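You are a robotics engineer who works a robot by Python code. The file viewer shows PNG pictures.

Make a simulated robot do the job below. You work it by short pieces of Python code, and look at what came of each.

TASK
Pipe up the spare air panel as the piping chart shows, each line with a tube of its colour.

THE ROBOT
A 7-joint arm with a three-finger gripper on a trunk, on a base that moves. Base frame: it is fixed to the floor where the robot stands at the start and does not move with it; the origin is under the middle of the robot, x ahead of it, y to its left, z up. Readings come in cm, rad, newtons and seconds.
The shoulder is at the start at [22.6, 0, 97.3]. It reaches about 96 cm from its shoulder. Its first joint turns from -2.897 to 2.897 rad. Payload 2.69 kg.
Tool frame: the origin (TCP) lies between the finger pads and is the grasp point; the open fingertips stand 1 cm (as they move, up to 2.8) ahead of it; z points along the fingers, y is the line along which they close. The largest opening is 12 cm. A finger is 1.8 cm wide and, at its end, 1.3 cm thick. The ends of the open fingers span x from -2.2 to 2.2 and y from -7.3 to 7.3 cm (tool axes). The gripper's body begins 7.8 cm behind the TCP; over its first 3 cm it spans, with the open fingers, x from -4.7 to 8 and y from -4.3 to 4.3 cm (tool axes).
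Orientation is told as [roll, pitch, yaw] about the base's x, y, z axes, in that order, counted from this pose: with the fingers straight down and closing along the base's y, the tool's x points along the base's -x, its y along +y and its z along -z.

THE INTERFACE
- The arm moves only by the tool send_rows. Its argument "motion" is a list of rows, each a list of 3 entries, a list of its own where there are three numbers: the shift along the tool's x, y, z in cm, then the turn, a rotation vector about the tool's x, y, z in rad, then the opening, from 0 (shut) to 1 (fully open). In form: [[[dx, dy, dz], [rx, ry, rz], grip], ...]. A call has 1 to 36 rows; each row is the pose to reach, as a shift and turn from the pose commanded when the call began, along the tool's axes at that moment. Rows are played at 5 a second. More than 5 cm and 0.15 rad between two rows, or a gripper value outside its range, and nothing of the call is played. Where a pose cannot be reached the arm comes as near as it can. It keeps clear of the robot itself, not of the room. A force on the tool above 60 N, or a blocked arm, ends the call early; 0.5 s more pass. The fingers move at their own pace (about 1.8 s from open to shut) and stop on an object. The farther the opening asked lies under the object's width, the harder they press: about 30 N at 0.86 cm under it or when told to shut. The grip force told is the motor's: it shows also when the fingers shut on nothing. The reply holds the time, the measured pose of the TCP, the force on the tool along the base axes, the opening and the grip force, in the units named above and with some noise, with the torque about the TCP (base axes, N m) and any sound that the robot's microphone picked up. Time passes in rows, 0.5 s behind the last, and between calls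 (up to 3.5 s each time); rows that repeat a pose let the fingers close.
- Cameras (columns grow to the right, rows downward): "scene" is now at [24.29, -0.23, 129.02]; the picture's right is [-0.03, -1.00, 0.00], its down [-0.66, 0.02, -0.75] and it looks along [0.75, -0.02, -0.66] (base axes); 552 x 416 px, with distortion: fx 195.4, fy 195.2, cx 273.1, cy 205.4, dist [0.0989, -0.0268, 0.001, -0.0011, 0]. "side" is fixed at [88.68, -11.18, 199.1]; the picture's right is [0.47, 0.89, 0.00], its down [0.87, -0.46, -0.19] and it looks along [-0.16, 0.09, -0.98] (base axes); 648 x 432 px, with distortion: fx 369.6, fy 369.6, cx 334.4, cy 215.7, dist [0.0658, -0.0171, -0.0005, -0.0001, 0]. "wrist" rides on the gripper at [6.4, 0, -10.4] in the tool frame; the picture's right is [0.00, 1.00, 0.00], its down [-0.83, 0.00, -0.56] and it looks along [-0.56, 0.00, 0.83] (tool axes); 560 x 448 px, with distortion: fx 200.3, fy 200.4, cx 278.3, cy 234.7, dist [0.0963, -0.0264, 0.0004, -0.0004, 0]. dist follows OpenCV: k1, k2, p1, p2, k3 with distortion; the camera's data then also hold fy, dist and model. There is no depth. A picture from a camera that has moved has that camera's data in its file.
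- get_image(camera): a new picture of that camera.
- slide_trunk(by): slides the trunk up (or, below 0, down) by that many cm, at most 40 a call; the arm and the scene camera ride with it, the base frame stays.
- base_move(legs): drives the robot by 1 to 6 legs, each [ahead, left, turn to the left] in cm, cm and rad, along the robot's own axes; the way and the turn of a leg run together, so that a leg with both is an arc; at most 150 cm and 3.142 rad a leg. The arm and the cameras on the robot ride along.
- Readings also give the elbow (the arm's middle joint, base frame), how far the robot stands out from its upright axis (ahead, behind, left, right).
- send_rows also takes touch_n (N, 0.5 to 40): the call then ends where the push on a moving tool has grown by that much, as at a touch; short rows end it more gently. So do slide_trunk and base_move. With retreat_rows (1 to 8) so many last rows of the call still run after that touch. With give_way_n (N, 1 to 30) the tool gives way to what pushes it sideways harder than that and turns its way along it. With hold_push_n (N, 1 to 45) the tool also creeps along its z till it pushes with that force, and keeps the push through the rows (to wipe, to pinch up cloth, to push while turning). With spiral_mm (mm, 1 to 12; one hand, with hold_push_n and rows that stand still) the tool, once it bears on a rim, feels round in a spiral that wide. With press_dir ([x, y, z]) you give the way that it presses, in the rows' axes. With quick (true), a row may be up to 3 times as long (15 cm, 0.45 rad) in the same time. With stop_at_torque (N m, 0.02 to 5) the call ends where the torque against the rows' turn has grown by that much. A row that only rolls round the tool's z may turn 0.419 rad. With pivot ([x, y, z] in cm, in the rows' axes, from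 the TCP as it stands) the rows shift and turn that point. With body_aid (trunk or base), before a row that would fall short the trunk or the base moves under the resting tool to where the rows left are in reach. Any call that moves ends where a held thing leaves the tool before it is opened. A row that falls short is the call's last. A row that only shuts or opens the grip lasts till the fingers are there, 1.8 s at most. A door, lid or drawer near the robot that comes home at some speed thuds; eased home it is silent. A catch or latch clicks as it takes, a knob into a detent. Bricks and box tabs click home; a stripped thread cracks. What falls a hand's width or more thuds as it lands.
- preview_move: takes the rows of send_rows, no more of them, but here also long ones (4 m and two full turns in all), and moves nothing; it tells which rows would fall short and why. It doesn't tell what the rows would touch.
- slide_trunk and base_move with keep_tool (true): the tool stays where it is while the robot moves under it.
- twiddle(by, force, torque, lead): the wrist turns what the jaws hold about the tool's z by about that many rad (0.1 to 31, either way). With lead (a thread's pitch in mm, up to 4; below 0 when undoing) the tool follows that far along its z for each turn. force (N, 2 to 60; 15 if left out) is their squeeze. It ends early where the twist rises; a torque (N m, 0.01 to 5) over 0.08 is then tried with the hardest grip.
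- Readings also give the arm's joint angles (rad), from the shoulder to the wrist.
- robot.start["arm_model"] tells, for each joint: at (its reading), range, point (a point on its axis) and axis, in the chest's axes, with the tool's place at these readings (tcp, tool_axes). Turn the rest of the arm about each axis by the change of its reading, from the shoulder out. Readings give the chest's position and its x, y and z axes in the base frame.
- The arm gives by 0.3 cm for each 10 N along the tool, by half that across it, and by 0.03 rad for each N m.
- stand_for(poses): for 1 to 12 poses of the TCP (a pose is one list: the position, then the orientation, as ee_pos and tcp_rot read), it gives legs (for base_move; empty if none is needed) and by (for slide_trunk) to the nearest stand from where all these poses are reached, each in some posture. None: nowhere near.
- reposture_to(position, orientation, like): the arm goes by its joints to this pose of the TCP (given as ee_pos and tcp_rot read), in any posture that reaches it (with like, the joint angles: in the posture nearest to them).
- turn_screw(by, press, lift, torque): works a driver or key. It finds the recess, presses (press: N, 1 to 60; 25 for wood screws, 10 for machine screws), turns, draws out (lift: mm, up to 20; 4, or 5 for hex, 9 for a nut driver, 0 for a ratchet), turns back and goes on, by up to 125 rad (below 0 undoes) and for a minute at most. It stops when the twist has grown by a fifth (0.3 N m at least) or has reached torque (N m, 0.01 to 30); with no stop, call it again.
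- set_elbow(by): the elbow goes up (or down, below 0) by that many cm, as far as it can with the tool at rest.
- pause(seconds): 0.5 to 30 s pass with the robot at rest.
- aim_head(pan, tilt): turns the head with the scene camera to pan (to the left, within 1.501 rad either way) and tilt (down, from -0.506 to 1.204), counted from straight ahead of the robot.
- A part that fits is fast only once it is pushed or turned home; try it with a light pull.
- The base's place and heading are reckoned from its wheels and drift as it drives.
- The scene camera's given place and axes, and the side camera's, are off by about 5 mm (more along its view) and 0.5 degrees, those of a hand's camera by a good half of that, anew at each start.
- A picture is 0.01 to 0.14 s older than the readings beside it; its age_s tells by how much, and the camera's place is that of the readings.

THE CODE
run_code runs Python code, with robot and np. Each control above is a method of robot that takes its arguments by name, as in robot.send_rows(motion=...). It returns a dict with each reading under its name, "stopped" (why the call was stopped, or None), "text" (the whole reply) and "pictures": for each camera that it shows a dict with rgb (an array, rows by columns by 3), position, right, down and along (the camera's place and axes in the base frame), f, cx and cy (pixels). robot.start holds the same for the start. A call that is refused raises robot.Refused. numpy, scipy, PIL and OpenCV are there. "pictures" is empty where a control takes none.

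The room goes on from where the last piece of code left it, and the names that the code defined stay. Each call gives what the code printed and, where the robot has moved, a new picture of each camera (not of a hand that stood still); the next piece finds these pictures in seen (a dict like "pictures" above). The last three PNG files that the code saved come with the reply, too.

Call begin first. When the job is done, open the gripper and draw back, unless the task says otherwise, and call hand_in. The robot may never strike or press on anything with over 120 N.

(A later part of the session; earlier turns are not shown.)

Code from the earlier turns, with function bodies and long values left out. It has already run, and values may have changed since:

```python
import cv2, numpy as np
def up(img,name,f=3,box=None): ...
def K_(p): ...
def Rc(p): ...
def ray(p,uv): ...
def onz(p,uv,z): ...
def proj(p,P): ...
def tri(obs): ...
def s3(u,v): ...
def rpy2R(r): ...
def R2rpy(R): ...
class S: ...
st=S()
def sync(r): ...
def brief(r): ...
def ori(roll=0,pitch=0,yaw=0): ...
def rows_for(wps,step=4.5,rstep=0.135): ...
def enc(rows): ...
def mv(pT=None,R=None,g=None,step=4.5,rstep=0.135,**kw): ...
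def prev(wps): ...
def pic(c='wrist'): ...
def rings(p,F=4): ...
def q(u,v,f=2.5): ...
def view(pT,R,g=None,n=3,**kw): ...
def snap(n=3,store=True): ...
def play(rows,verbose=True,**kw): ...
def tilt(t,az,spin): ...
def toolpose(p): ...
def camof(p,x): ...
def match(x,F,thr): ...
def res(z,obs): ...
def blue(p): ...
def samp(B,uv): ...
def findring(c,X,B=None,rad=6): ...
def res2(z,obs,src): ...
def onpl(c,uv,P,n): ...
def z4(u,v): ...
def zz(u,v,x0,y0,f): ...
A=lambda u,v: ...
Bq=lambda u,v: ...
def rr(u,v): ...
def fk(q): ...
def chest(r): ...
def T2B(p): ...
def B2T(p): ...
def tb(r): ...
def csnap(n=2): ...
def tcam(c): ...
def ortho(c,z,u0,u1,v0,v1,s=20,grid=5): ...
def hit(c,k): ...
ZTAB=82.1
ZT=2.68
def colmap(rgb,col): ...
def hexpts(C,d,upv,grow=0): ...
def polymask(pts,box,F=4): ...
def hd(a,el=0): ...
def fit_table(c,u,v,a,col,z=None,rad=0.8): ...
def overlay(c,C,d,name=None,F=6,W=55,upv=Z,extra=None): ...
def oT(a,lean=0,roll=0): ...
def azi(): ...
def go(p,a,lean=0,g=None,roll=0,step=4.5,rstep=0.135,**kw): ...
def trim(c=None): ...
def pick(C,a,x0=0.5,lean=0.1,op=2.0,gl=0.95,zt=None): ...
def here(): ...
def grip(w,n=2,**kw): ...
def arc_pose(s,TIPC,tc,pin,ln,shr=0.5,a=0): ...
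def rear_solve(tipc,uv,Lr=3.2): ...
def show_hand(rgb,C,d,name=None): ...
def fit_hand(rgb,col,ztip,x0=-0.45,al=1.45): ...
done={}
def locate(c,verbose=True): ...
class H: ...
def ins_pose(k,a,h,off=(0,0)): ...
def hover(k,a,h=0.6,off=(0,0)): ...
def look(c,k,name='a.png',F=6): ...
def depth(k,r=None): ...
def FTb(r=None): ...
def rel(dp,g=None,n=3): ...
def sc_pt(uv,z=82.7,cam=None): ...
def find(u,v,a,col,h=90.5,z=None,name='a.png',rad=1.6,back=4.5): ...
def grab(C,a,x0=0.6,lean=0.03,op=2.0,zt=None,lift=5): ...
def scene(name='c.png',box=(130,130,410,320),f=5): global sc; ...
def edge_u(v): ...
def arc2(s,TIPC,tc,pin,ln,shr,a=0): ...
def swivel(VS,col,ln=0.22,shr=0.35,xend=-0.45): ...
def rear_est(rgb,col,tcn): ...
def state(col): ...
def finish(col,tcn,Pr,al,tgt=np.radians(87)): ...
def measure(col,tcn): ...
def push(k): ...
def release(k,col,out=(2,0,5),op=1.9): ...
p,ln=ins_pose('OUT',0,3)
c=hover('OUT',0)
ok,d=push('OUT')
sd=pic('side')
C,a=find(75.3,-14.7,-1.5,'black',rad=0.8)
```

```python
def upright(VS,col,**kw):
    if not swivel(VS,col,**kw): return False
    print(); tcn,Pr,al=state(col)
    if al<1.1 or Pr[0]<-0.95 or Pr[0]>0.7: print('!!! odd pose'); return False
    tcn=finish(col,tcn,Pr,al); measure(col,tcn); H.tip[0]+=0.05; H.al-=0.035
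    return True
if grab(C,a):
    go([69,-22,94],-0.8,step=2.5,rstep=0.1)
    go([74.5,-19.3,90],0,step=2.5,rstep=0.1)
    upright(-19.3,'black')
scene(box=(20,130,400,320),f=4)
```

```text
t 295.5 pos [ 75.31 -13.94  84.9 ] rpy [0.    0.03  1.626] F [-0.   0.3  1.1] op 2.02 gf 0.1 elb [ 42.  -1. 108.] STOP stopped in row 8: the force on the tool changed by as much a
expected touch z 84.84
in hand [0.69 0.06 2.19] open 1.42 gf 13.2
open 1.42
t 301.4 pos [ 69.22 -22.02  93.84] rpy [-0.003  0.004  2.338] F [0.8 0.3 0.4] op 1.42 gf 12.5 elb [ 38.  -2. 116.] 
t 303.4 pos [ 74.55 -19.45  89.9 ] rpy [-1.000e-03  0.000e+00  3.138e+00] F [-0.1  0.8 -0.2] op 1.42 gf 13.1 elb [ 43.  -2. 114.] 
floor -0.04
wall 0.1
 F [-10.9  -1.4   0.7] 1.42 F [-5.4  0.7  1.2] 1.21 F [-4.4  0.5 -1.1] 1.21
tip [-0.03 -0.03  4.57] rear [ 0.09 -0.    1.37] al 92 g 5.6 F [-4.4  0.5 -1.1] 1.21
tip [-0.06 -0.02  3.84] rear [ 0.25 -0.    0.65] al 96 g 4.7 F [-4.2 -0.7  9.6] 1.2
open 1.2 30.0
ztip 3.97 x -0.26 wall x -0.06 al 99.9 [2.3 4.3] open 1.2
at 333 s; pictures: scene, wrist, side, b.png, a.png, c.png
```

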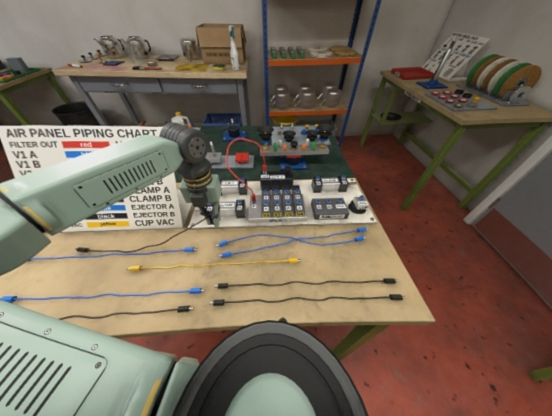

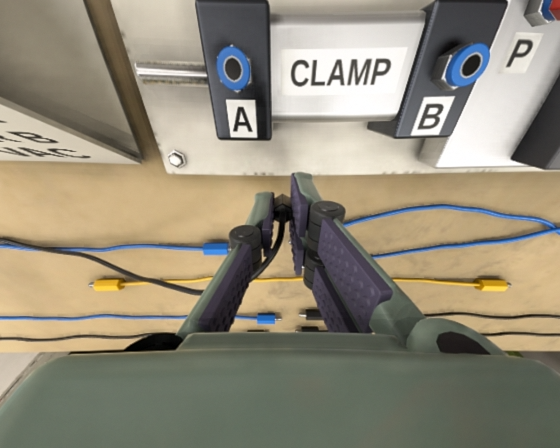

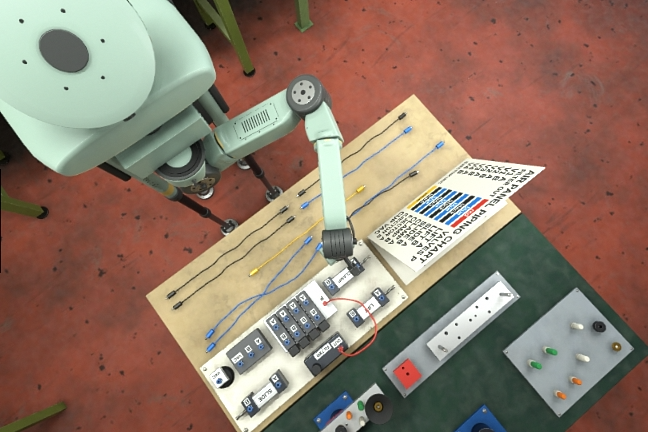

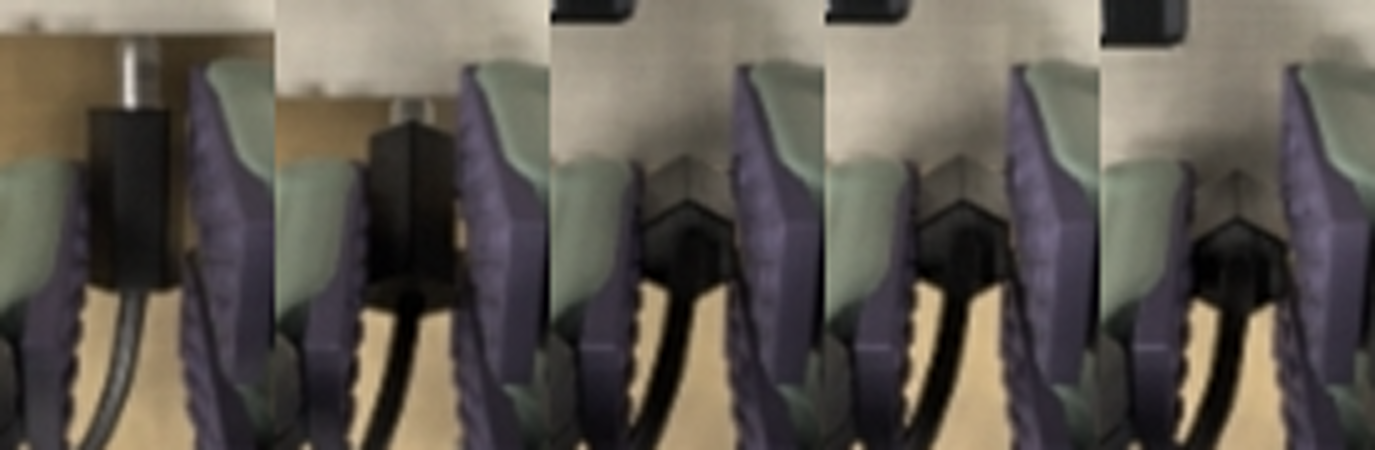

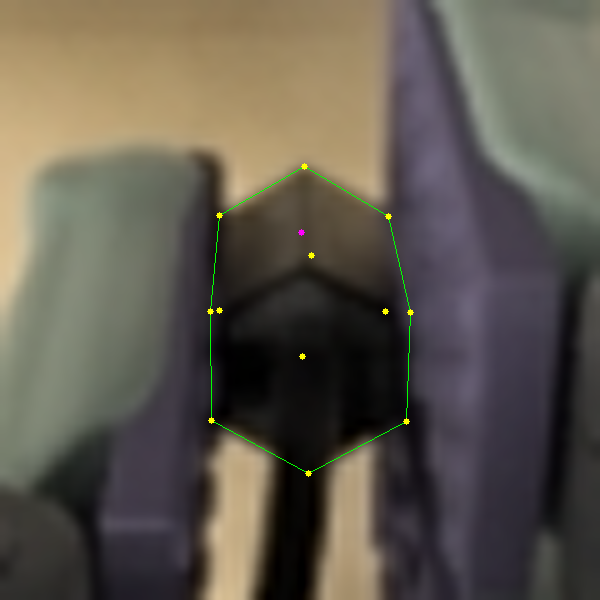

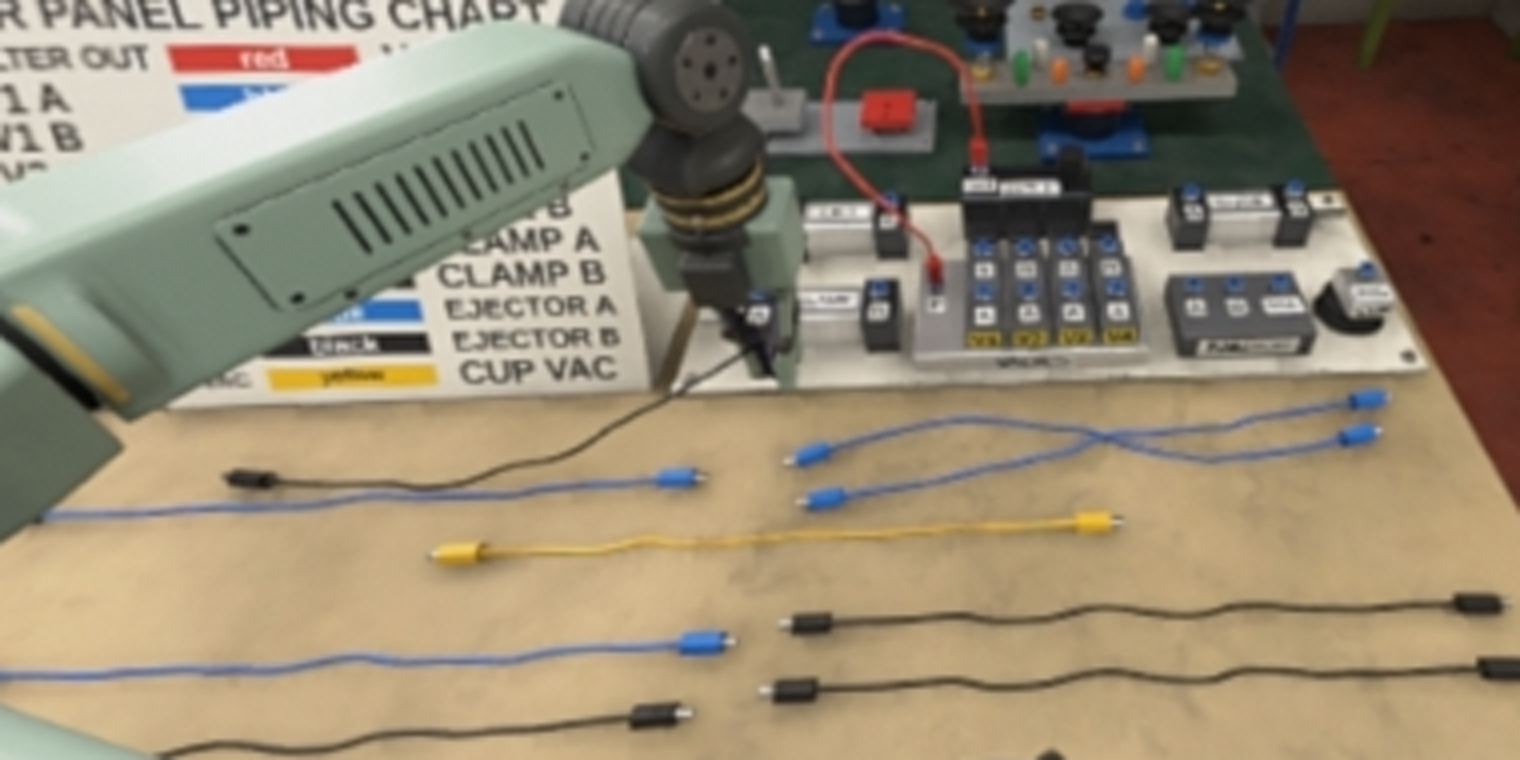

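```python
def finish(col,tcn,Pr,al,tgt=np.radians(87)):
    dx=(tcn[0]-Pr[0])-3.2*np.cos(tgt)
    mv(here()+[np.clip(dx*1.1,-0.12,0.9),0,-0.03],step=0.12,verbose=False)
    for i in range(10):
        F=FTb(); e=B2T(st.r['ee_pos'])[2]-ZTAB-4.35
        if e<0.05 and F[2]>4: break
        rel([0,0,-np.clip(e+max(0,7-F[2])/30,0.1,0.3)])
    tcn,Pr,al=state(col); F=FTb(); H.alw=al
    mv(here()+[-0.12,0,F[2]/24+0.1],step=0.2,verbose=False); grip(0.0,4,verbose=False)
    return tcn
def upright(VS,col,**kw):
    if not swivel(VS,col,**kw): return False
    print(); tcn,Pr,al=state(col)
    if al<1.1 or Pr[0]<-0.95 or Pr[0]>0.7: print('!!! odd pose'); return False
    tcn=finish(col,tcn,Pr,al); measure(col,tcn)
    xi=H.tip[0]-0.22*np.cos(H.al); good=abs(xi-tcn[0]+0.14)<0.15
    H.al=0.5*(H.al+H.alw); H.tip[0]=0.5*(xi+tcn[0])+0.22*np.cos(H.al); print('tip',np.round(H.tip,2),'al',round(np.degrees(H.al),1),'agree',good)
    return good
def plug(k,col,a=0,h=4,out=(2,0,5)):
    p,ln=ins_pose(k,a,h); r=go(p,a,ln,step=1.5,rstep=0.08,touch_n=6)
    if r['stopped']: return False
    c=hover(k,a); look(c,k)
    ok,d=push(k)
    if ok and d[2]<-0.7: return release(k,col,out)
    print('!!! no snap'); return False
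H.tip[0]=-0.19; H.al=np.radians(97)
go([76,-28,98],0,step=2.5)
plug('V1B','black',0,5,out=(1,-1,7))
scene(box=(20,130,400,320),f=4)
```

```text
t 334.5 pos [ 76.12 -27.91  98.1 ] rpy [-8.000e-03 -1.000e-03  3.141e+00] F [0.1 0.4 0.3] op 1.2 gf 29.5 elb [ 48.  -5. 118.] 
t 340.8 pos [ 88.44 -35.4   97.69] rpy [-2.000e-03  1.190e-01  3.141e+00] F [0.8 1.1 0.1] op 1.2 gf 30.1 elb [ 60. -11. 116.] 
rings ['V4A', 'V4B', 'V3B', 'CA', 'LB'] corr [ 0.06 -0.06  0.01] res 0.4
rings ['V4A', 'V4B', 'V3B', 'CA', 'LB'] corr [ 0.05  0.01 -0.08] res 0.5
tip-ring [-0.01 -0.05  0.64]
first touch [-0.07  0.09 -0.33] [-0.2 -0.4  0.1] True
   [ 0.3 -1.6  2.1] [-0.07  0.1  -0.33]  
   [-0.6 -1.4  5.2] [-0.   -0.02 -0.31]  
   [ 0.2 -0.6  7.7] [-0.2  -0.02 -0.47]  
   [-2.  -0.3  9.4] [-0.06  0.   -0.47]  
   [-2.3 -0.3 11.6] [ 0.04  0.01 -0.45]  
   [0.5 0.3 9. ] [-0.05 -0.01 -0.9 ] ['heard: snap'] 
   [0.1 0.4 9.4] [-0.06 -0.   -0.87]  
   [ 0.7  0.7 14. ] [-0.05 -0.   -0.87]  
   [-2.1  0.7 16.6] [-0.06 -0.01 -0.87]  
pull [-0.5  0.6 -5. ] [-0.06  0.   -0.86] []
t 365.1 pos [ 89.28 -36.21 101.32] rpy [-1.00e-03  1.24e-01  3.14e+00] F [ 0.  -0.3 -0.3] op 1.88 gf 0.1 elb [ 60. -12. 118.]
at 365 s; pictures: scene, wrist, side, a.png, c.png
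```

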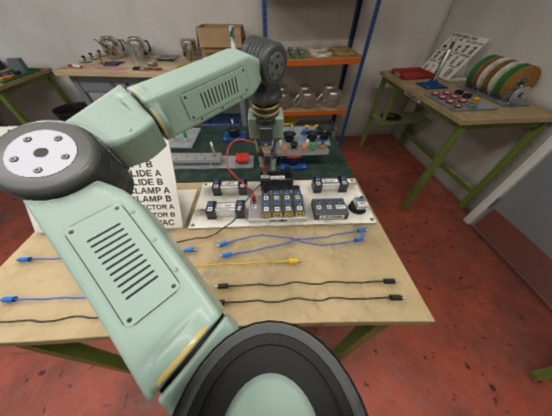

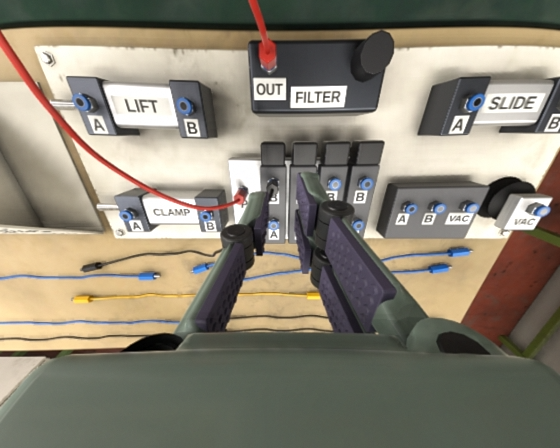

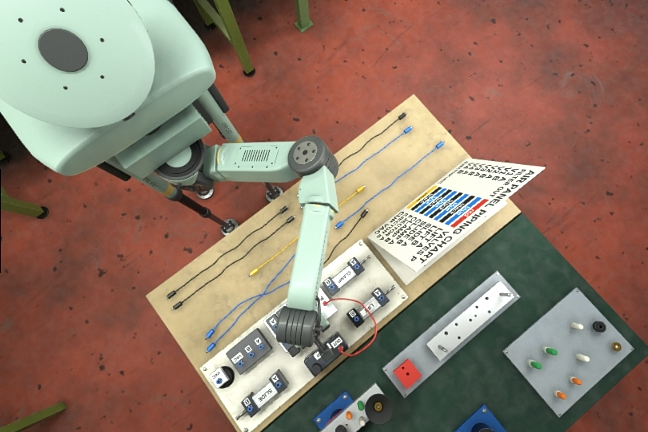

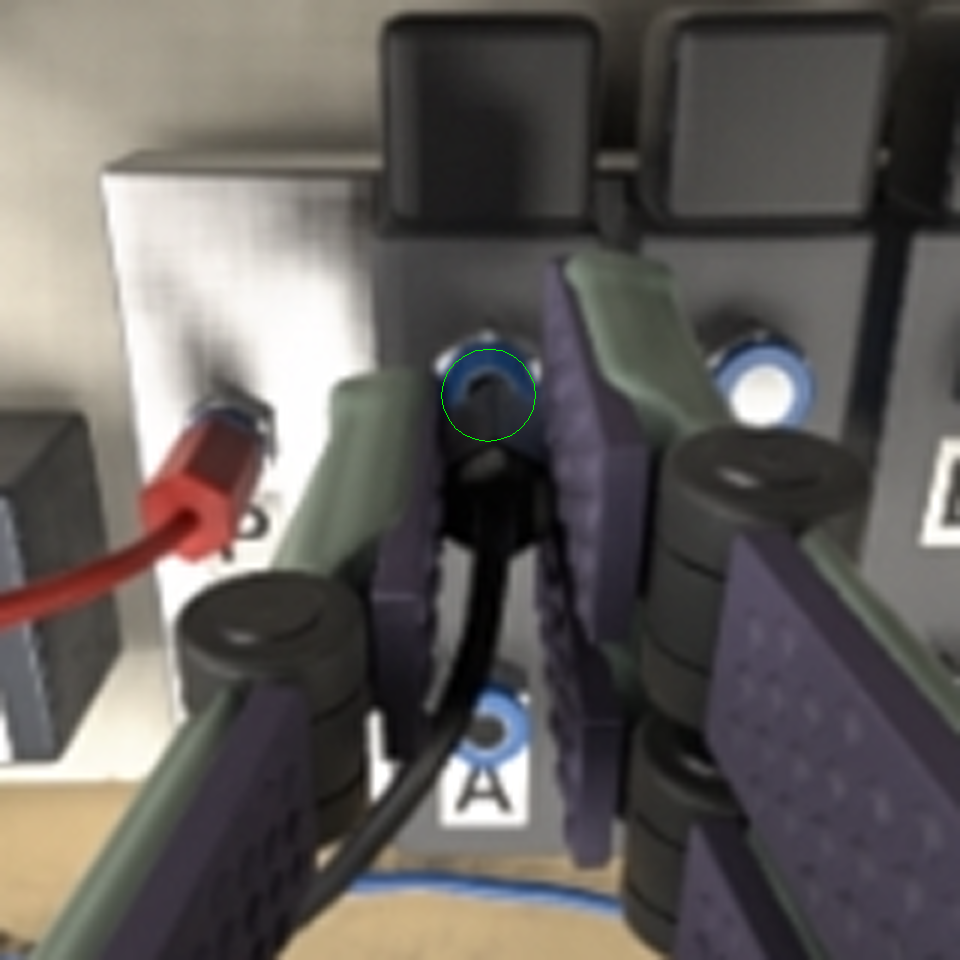

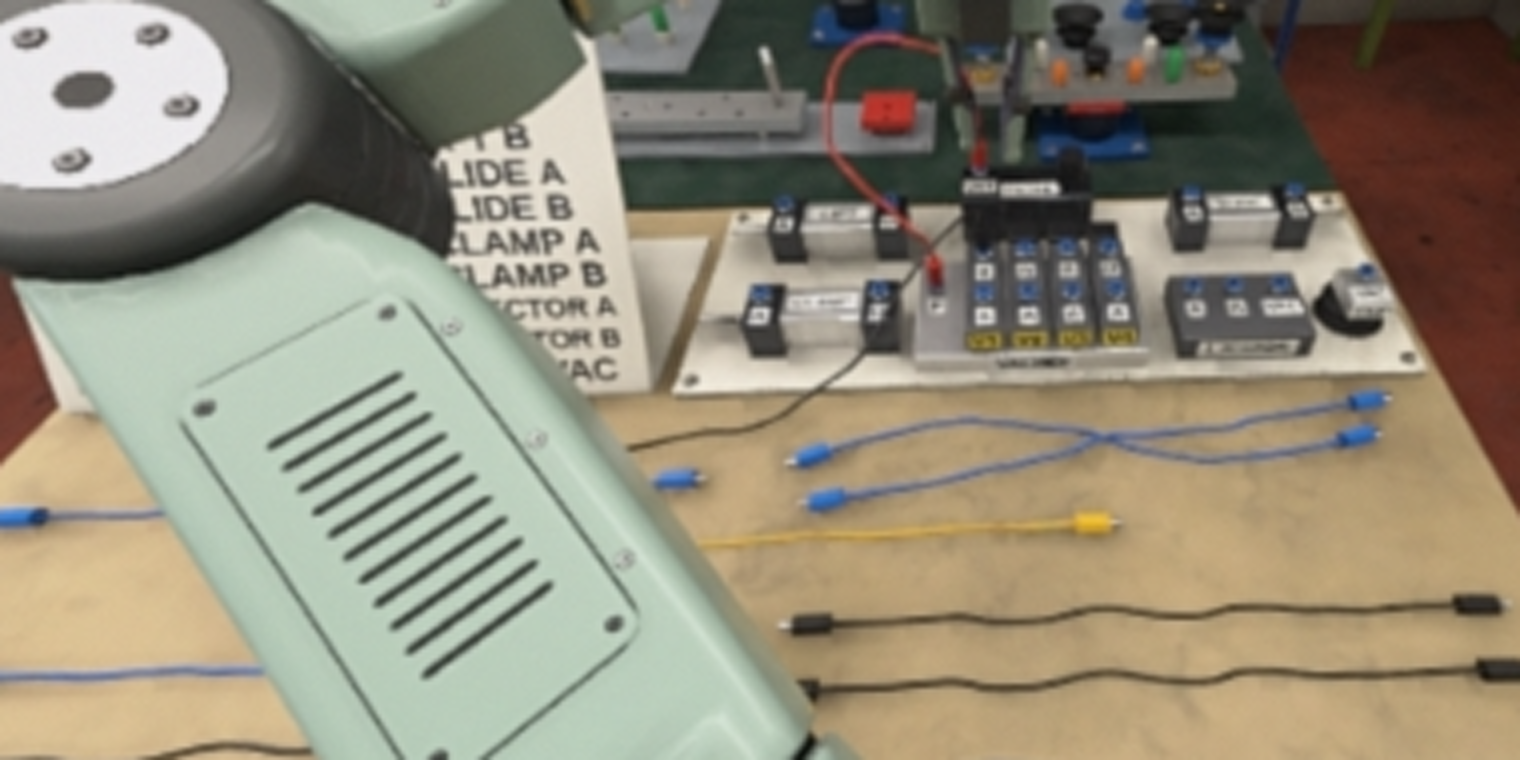

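```python
c=csnap(1); T_=onz(c,(93,266),82.7); print(T_)
go([82,-34,106],0,step=2.5)
go([70,-15,100],1.0,g=0.5)
C,a=find(T_[0],T_[1],1.8,'black')
```

```text
[73.00332425 -4.64059967 82.7       ]
t 366.8 pos [ 81.83 -33.78 105.97] rpy [2.00e-03 5.00e-03 3.14e+00] F [0.4 0.6 0. ] op 1.88 gf 0.1 elb [ 56. -10. 120.] 
t 368.9 pos [ 69.99 -14.97 100.18] rpy [ 0.008 -0.006 -2.139] F [-0.2 -0.2  0. ] op 5.96 gf 0.1 elb [ 37.  -2. 116.] 
sleeve [72.71 -4.54  1.83] score 0.62 q [-1.621, 1.881, 1.508, 1.909, 1.246, 1.527, -2.089]
at 372 s; pictures: scene, wrist, side, a.png
```

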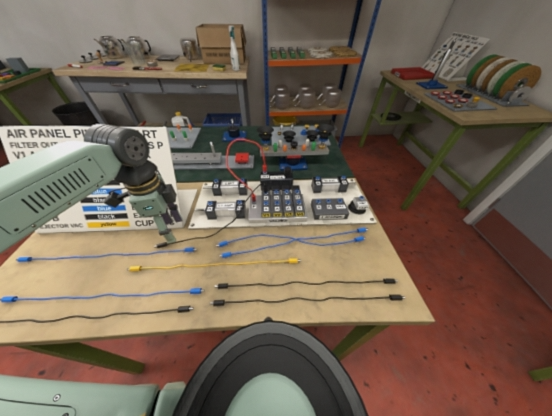

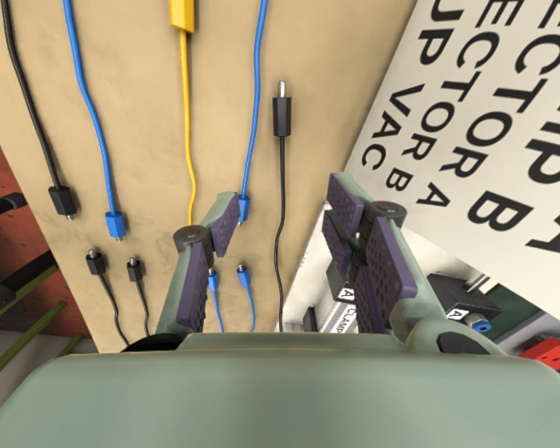

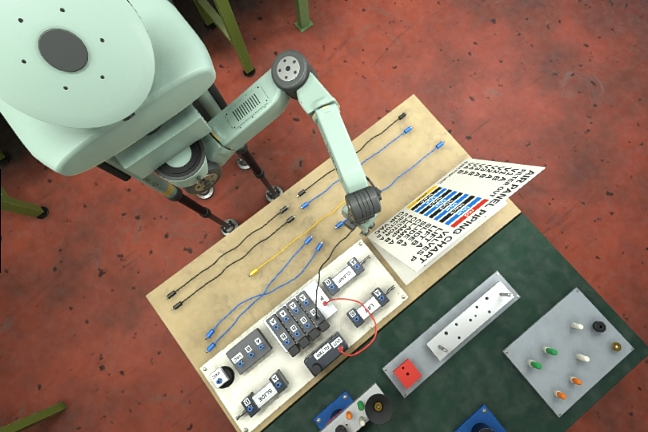

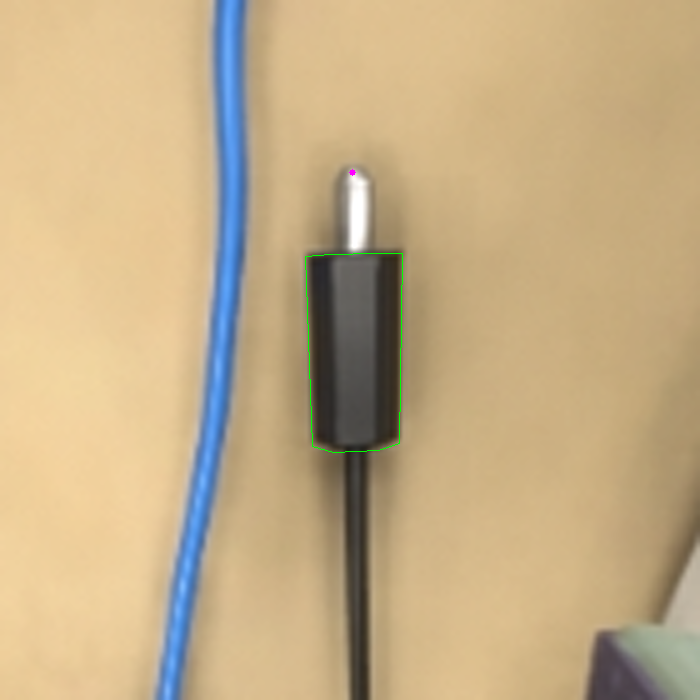

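```python
def pick(C,a,x0=0.5,lean=0.1,op=2.0,gl=0.95,zt=None):
    zt=ZTAB if zt is None else zt
    R=oT(a,lean); hc=2.2*np.sin(lean)+ZT*np.cos(lean)+0.05
    dz=hc-0.6; s=(x0+dz*R[2,0])/np.cos(lean)
    p=np.r_[C[:2]-s*hd(a)[:2],zt+hc]
    go(p+[0,0,2.2],a,lean,op/12,verbose=False)
    robot.pause(seconds=0.8); c=trim(csnap(2))
    r=go(p+[0,0,0.55],a,lean,step=0.6,verbose=False,touch_n=4)
    sh=getattr(H,'shift',0); H.shift=0
    if sh and not r['stopped']:
        ey=R[:,1]; mv(here()+ey*(sh+np.sign(sh)*(op-1.4)/2),step=0.3,verbose=False)
        p=p+ey*sh; C+=ey*sh; mv(p+[0,0,0.55],step=0.3,verbose=False)
    r=go(p+[0,0,-0.3],a,lean,step=0.12,touch_n=2.5,verbose=False)
    print('table touch',round(B2T(r['ee_pos'])[2]-p[2],2))
    return p
H.shift=0.6
if grab(C,a,x0=0.5):
    go([71,-10,94],1.0,step=2.5,rstep=0.1)
    go([74.5,-19.3,90],0,step=2.5,rstep=0.1)
    scene(box=(100,130,400,300),f=4)
```

```text
table touch -0.08
in hand [ 0.5  -0.05  2.18] open 1.41 gf 12.1
open 1.41
t 385.7 pos [70.94 -9.87 94.05] rpy [-0.007 -0.007 -2.14 ] F [ 0.3  0.3 -0.3] op 1.41 gf 11.6 elb [ 36.  -2. 114.] 
t 388.1 pos [ 74.45 -19.05  90.16] rpy [ 1.000e-03 -6.000e-03  3.138e+00] F [-0.  -0.6 -0.4] op 1.41 gf 11.2 elb [ 43.  -1. 110.]
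at 388 s; pictures: scene, wrist, side, b.png, c.png
```

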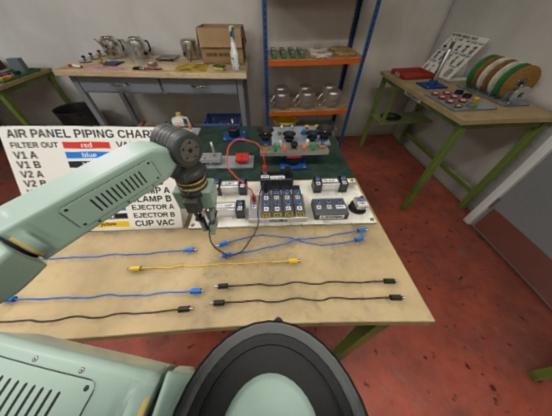

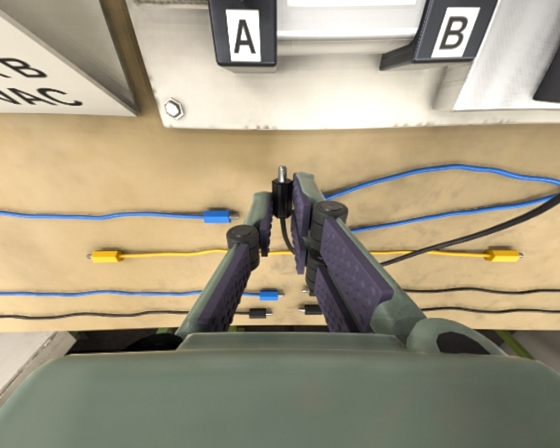

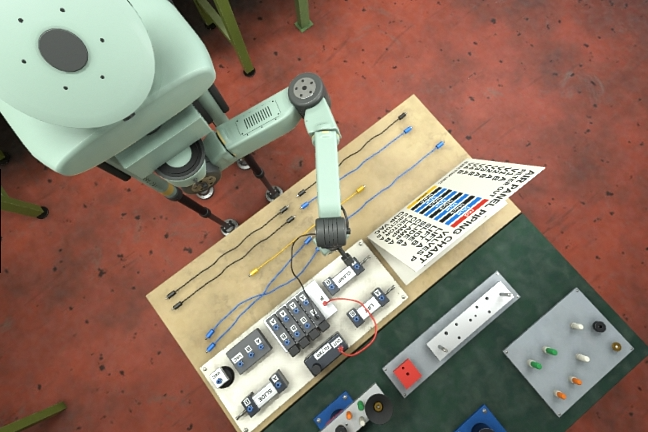

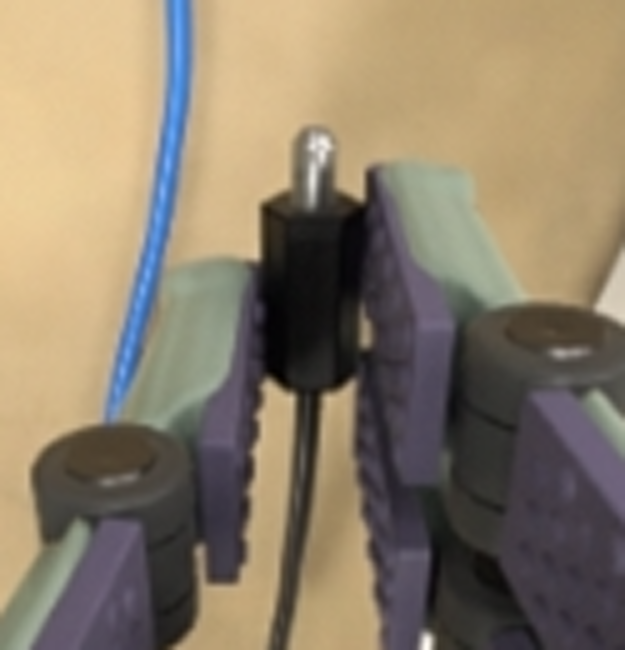

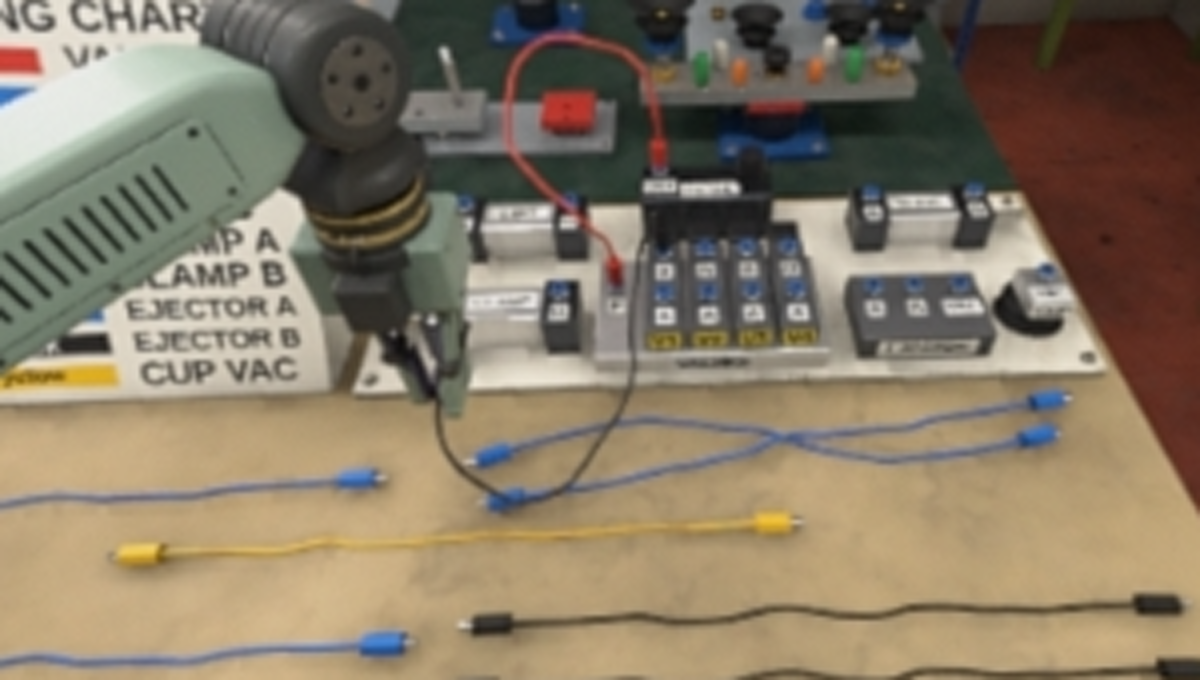

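```python
if upright(-19.3,'black'):
    go([80,-22,106],0,step=2.5)
    r=go([94,-26.7,108],0,step=1.5,touch_n=5)
    scene(box=(150,90,410,280),f=4)
```

```text
floor 0.12
wall -0.02
 F [-8.4 -0.1  0.8] 1.41 F [-2.2  0.7  0.4] 1.26 F [-3.3 -0.8  0. ] 1.26
tip [0.12 0.01 4.42] rear [0.5  0.   1.25] al 97 g 5.0 F [-3.3 -0.8  0. ] 1.26
tip [0.14 0.03 4.12] rear [0.65 0.   0.96] al 99 g 4.3 F [0.4 1.3 7.4] 1.26
ztip 3.96 x -0.01 wall x 0.14 al 105.3 [1.7 4.6] open 1.26
tip [0.02 0.   3.96] al 102.2 agree True
t 418.9 pos [ 80.12 -22.04 106.21] rpy [-2.000e-03 -2.000e-03 -3.141e+00] F [0.3 0.6 0.5] op 1.26 gf 28.8 elb [ 49.  -6. 119.] 
t 425.4 pos [ 93.97 -26.9  108.09] rpy [-1.000e-03 -4.000e-03 -3.141e+00] F [ 0.3 -0.1 -0.3] op 1.26 gf 29.2 elb [ 62. -16. 119.]
at 425 s; pictures: scene, wrist, side, b.png, a.png, c.png
```

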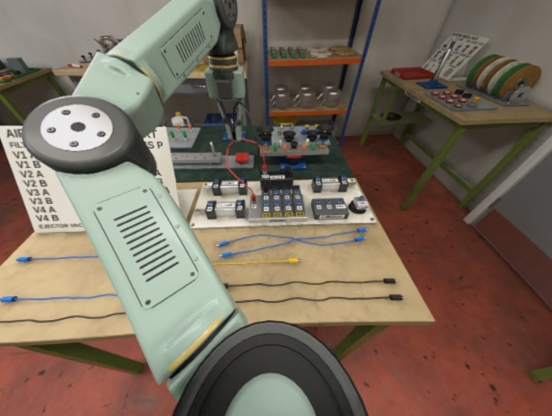

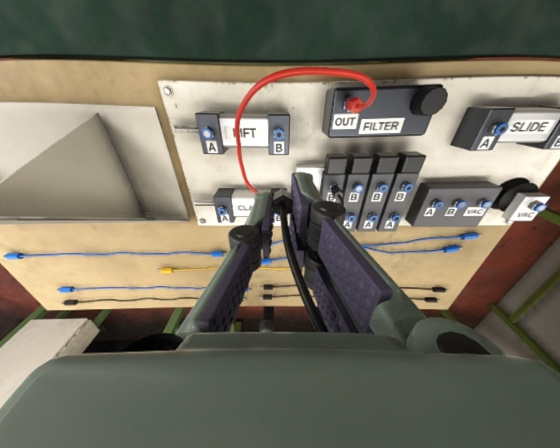

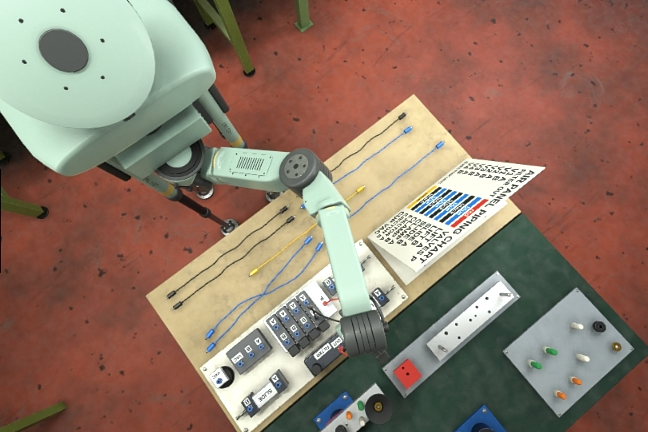

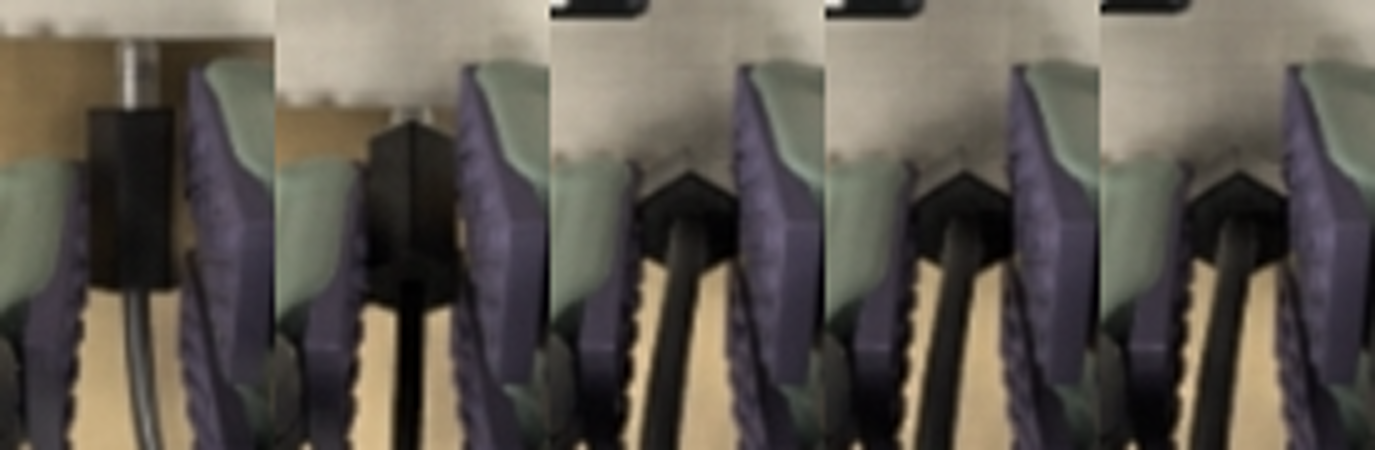

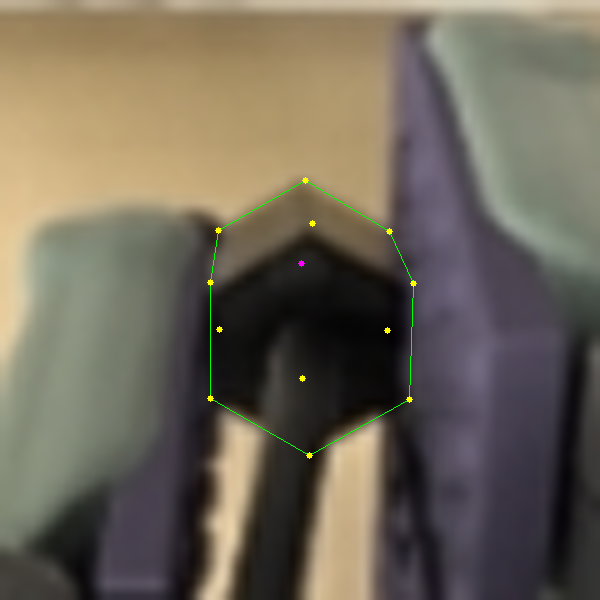

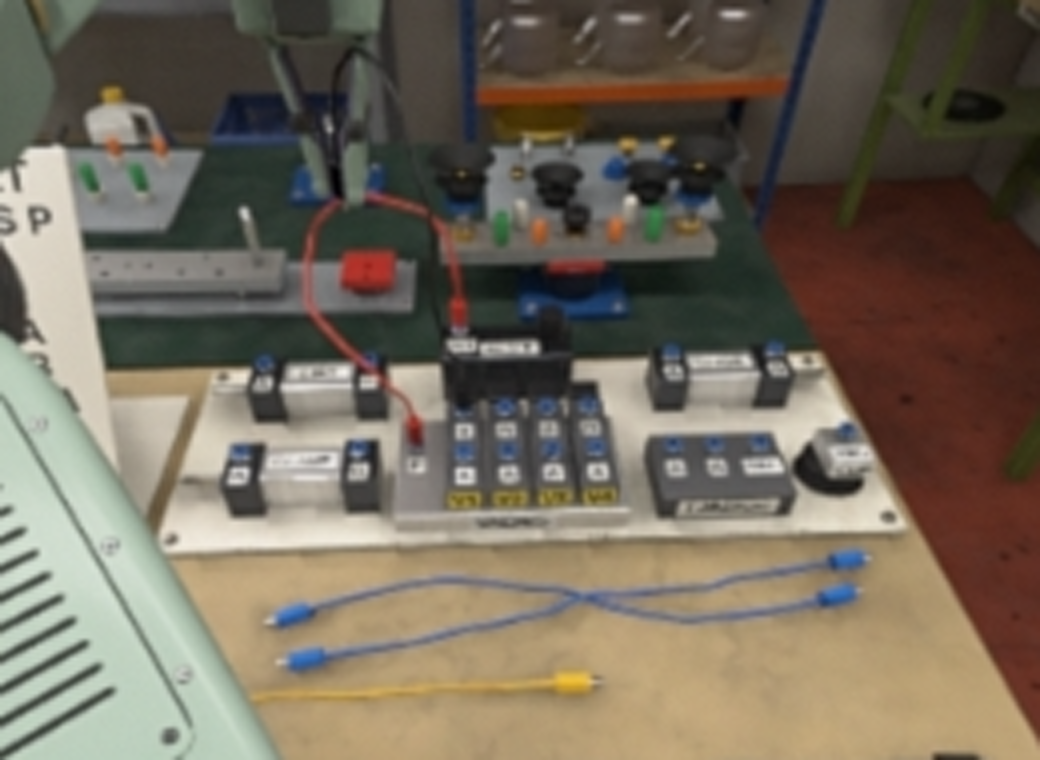

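```python
plug('LB','black',0,3,out=(-1.5,0,7))
scene(box=(150,90,410,280),f=4)
```

```text
t 431.0 pos [ 95.44 -26.74  95.39] rpy [-3.000e-03  2.140e-01  3.141e+00] F [-0.3  0.6  0.3] op 1.26 gf 29.0 elb [ 59. -10. 114.] 
rings ['V3B', 'V2B', 'CB', 'CA'] corr [ 0.02  0.02 -0.07] res 0.2
rings ['V3B', 'V2B', 'CB', 'CA'] corr [ 0.04  0.03 -0.1 ] res 0.3
tip-ring [-0.01  0.01  0.64]
first touch [-0.04 -0.13  0.16] [-1.5 -1.5  0.5] True
   [-1.7 -1.4  2.4] [-0.03 -0.13  0.11]  
   [-0.7 -0.7  3.8] [-0.2  -0.05 -0.11]  
   [-0.4  0.1  5.7] [-0.06 -0.16 -0.02]  
   [-0.6 -0.6  6.2] [-0.07 -0.17 -0.05]  
   [-0.1  0.1  9.8] [-0.12 -0.08 -0.19]  
   [-0.1 -0.1 10.8] [-0.14 -0.   -0.28]  
   [ 0.2 -0.2  9.2] [-0.13 -0.04 -0.63] ['heard: snap'] 
   [-0.1 -0.7  9. ] [-0.13 -0.11 -0.75]  
   [-0.2  0.3 12.6] [-0.13 -0.11 -0.75]  
   [-0.3 -0.2 14. ] [-0.13 -0.11 -0.75]  
   [-0.4  0.  17.8] [-0.13 -0.11 -0.75]  
pull [-0.7 -1.1 -5.2] [-0.13 -0.11 -0.75] []
t 457.2 pos [ 93.56 -26.83 101.12] rpy [-3.000e-03  2.130e-01  3.141e+00] F [-0.2 -1.   1. ] op 1.94 gf 0.0 elb [ 58. -10. 117.]
at 457 s; pictures: scene, wrist, side, a.png, c.png
```

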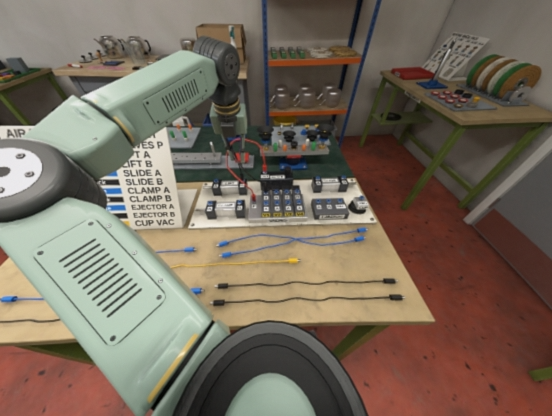

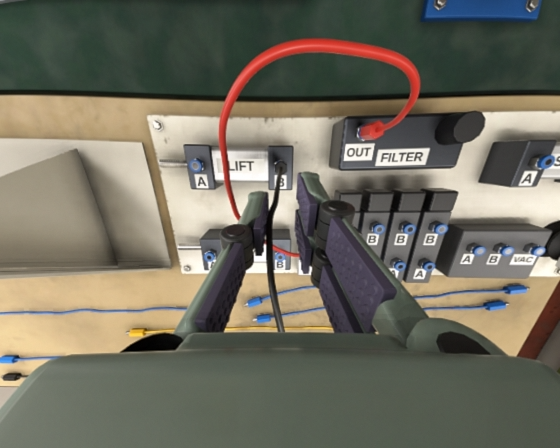

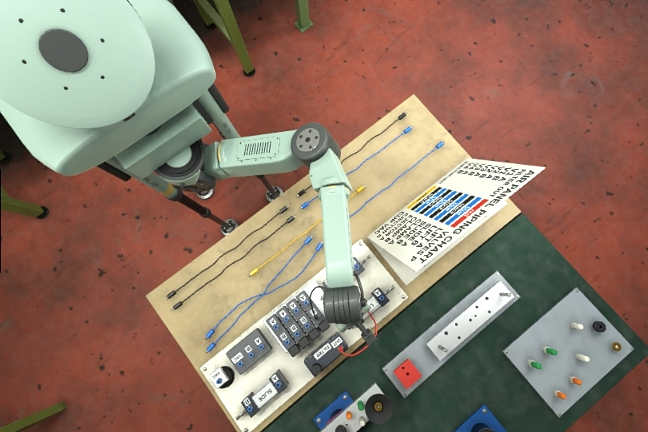

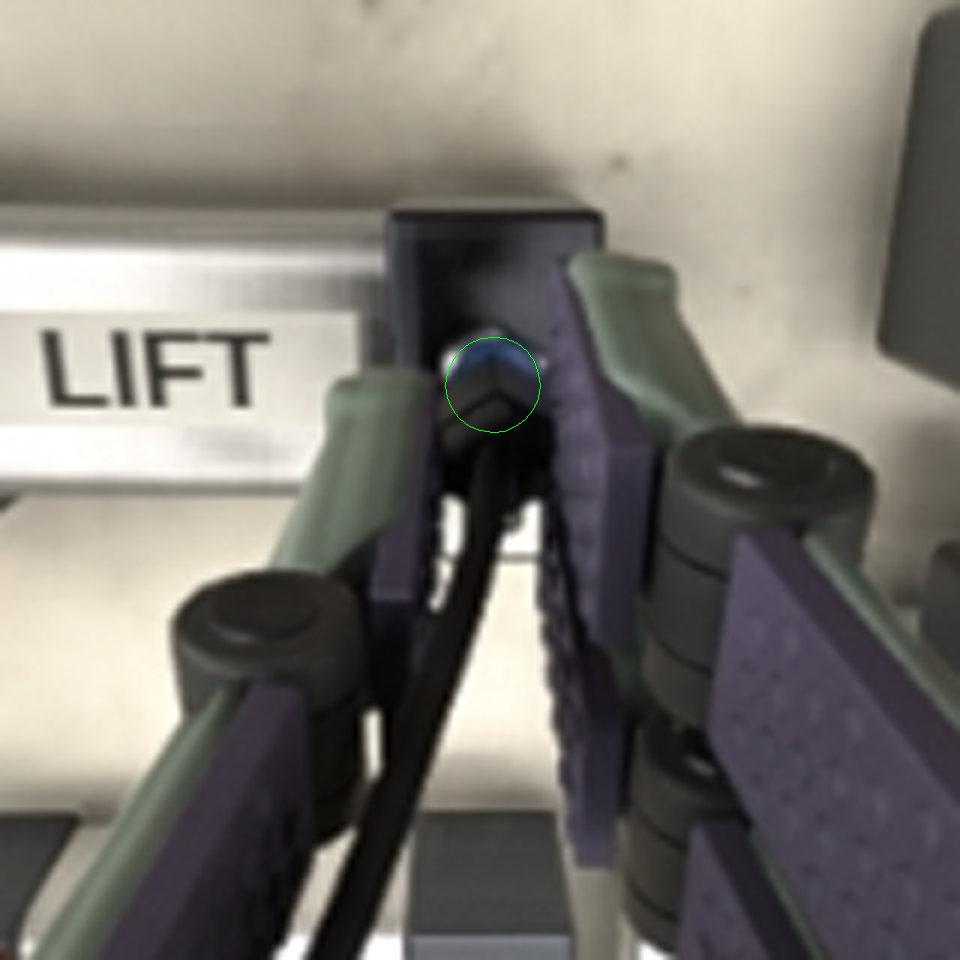

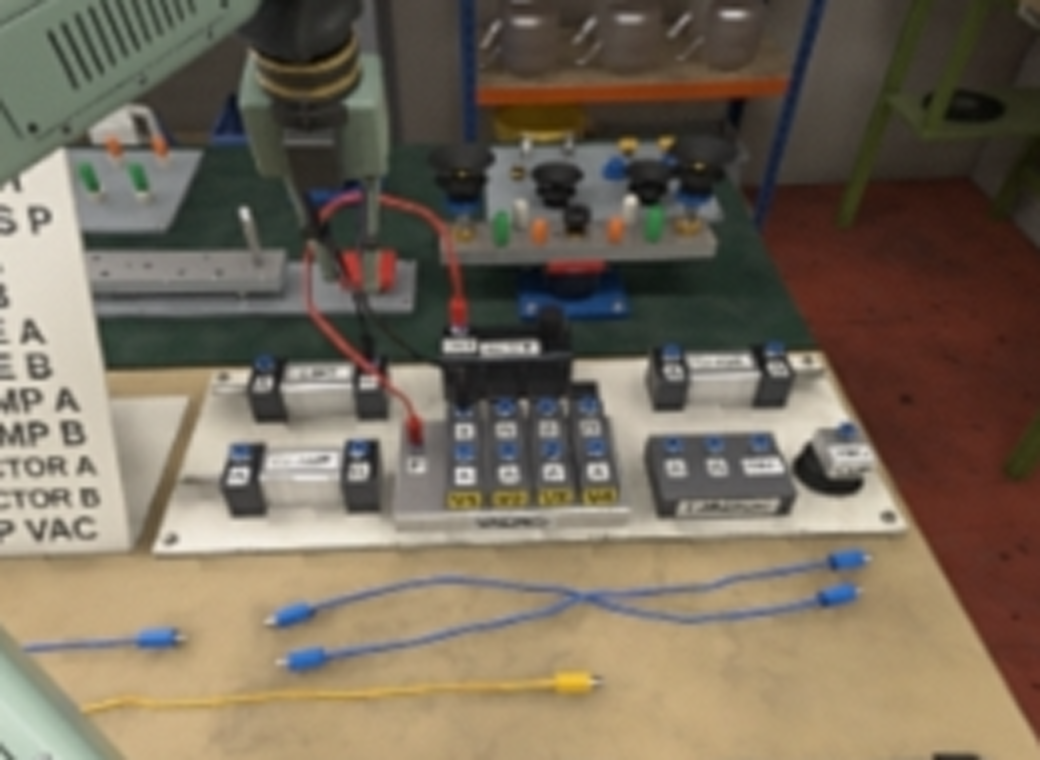

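```python
def overview():
    global sd
    scene('a.png',(150,110,410,280)); sd=pic('side'); up(sd['rgb'],'c.png',4,(170,190,420,420))
r=go([92,-25,112],0,step=1.5,touch_n=5)
if not r['stopped']:
    go([72,-18,112],0); go([66,-8,102],-1.2,g=0.5); overview()
```

```text
t 462.1 pos [ 91.82 -25.08 112.12] rpy [3.000e-03 4.000e-03 3.137e+00] F [-0.   0.3  0.3] op 1.94 gf 0.1 elb [ 60. -15. 122.] 
t 463.6 pos [ 71.72 -17.77 112.01] rpy [3.000e-03 8.000e-03 3.135e+00] F [-0.5  1.1  0.1] op 1.94 gf 0.0 elb [ 43.  -4. 119.] 
t 465.9 pos [ 66.03  -7.83 102.09] rpy [0.003 0.002 1.939] F [-0.   0.5  0.4] op 5.98 gf 0.0 elb [ 32.  -2. 115.]
at 466 s; pictures: scene, wrist, side, a.png, c.png
```

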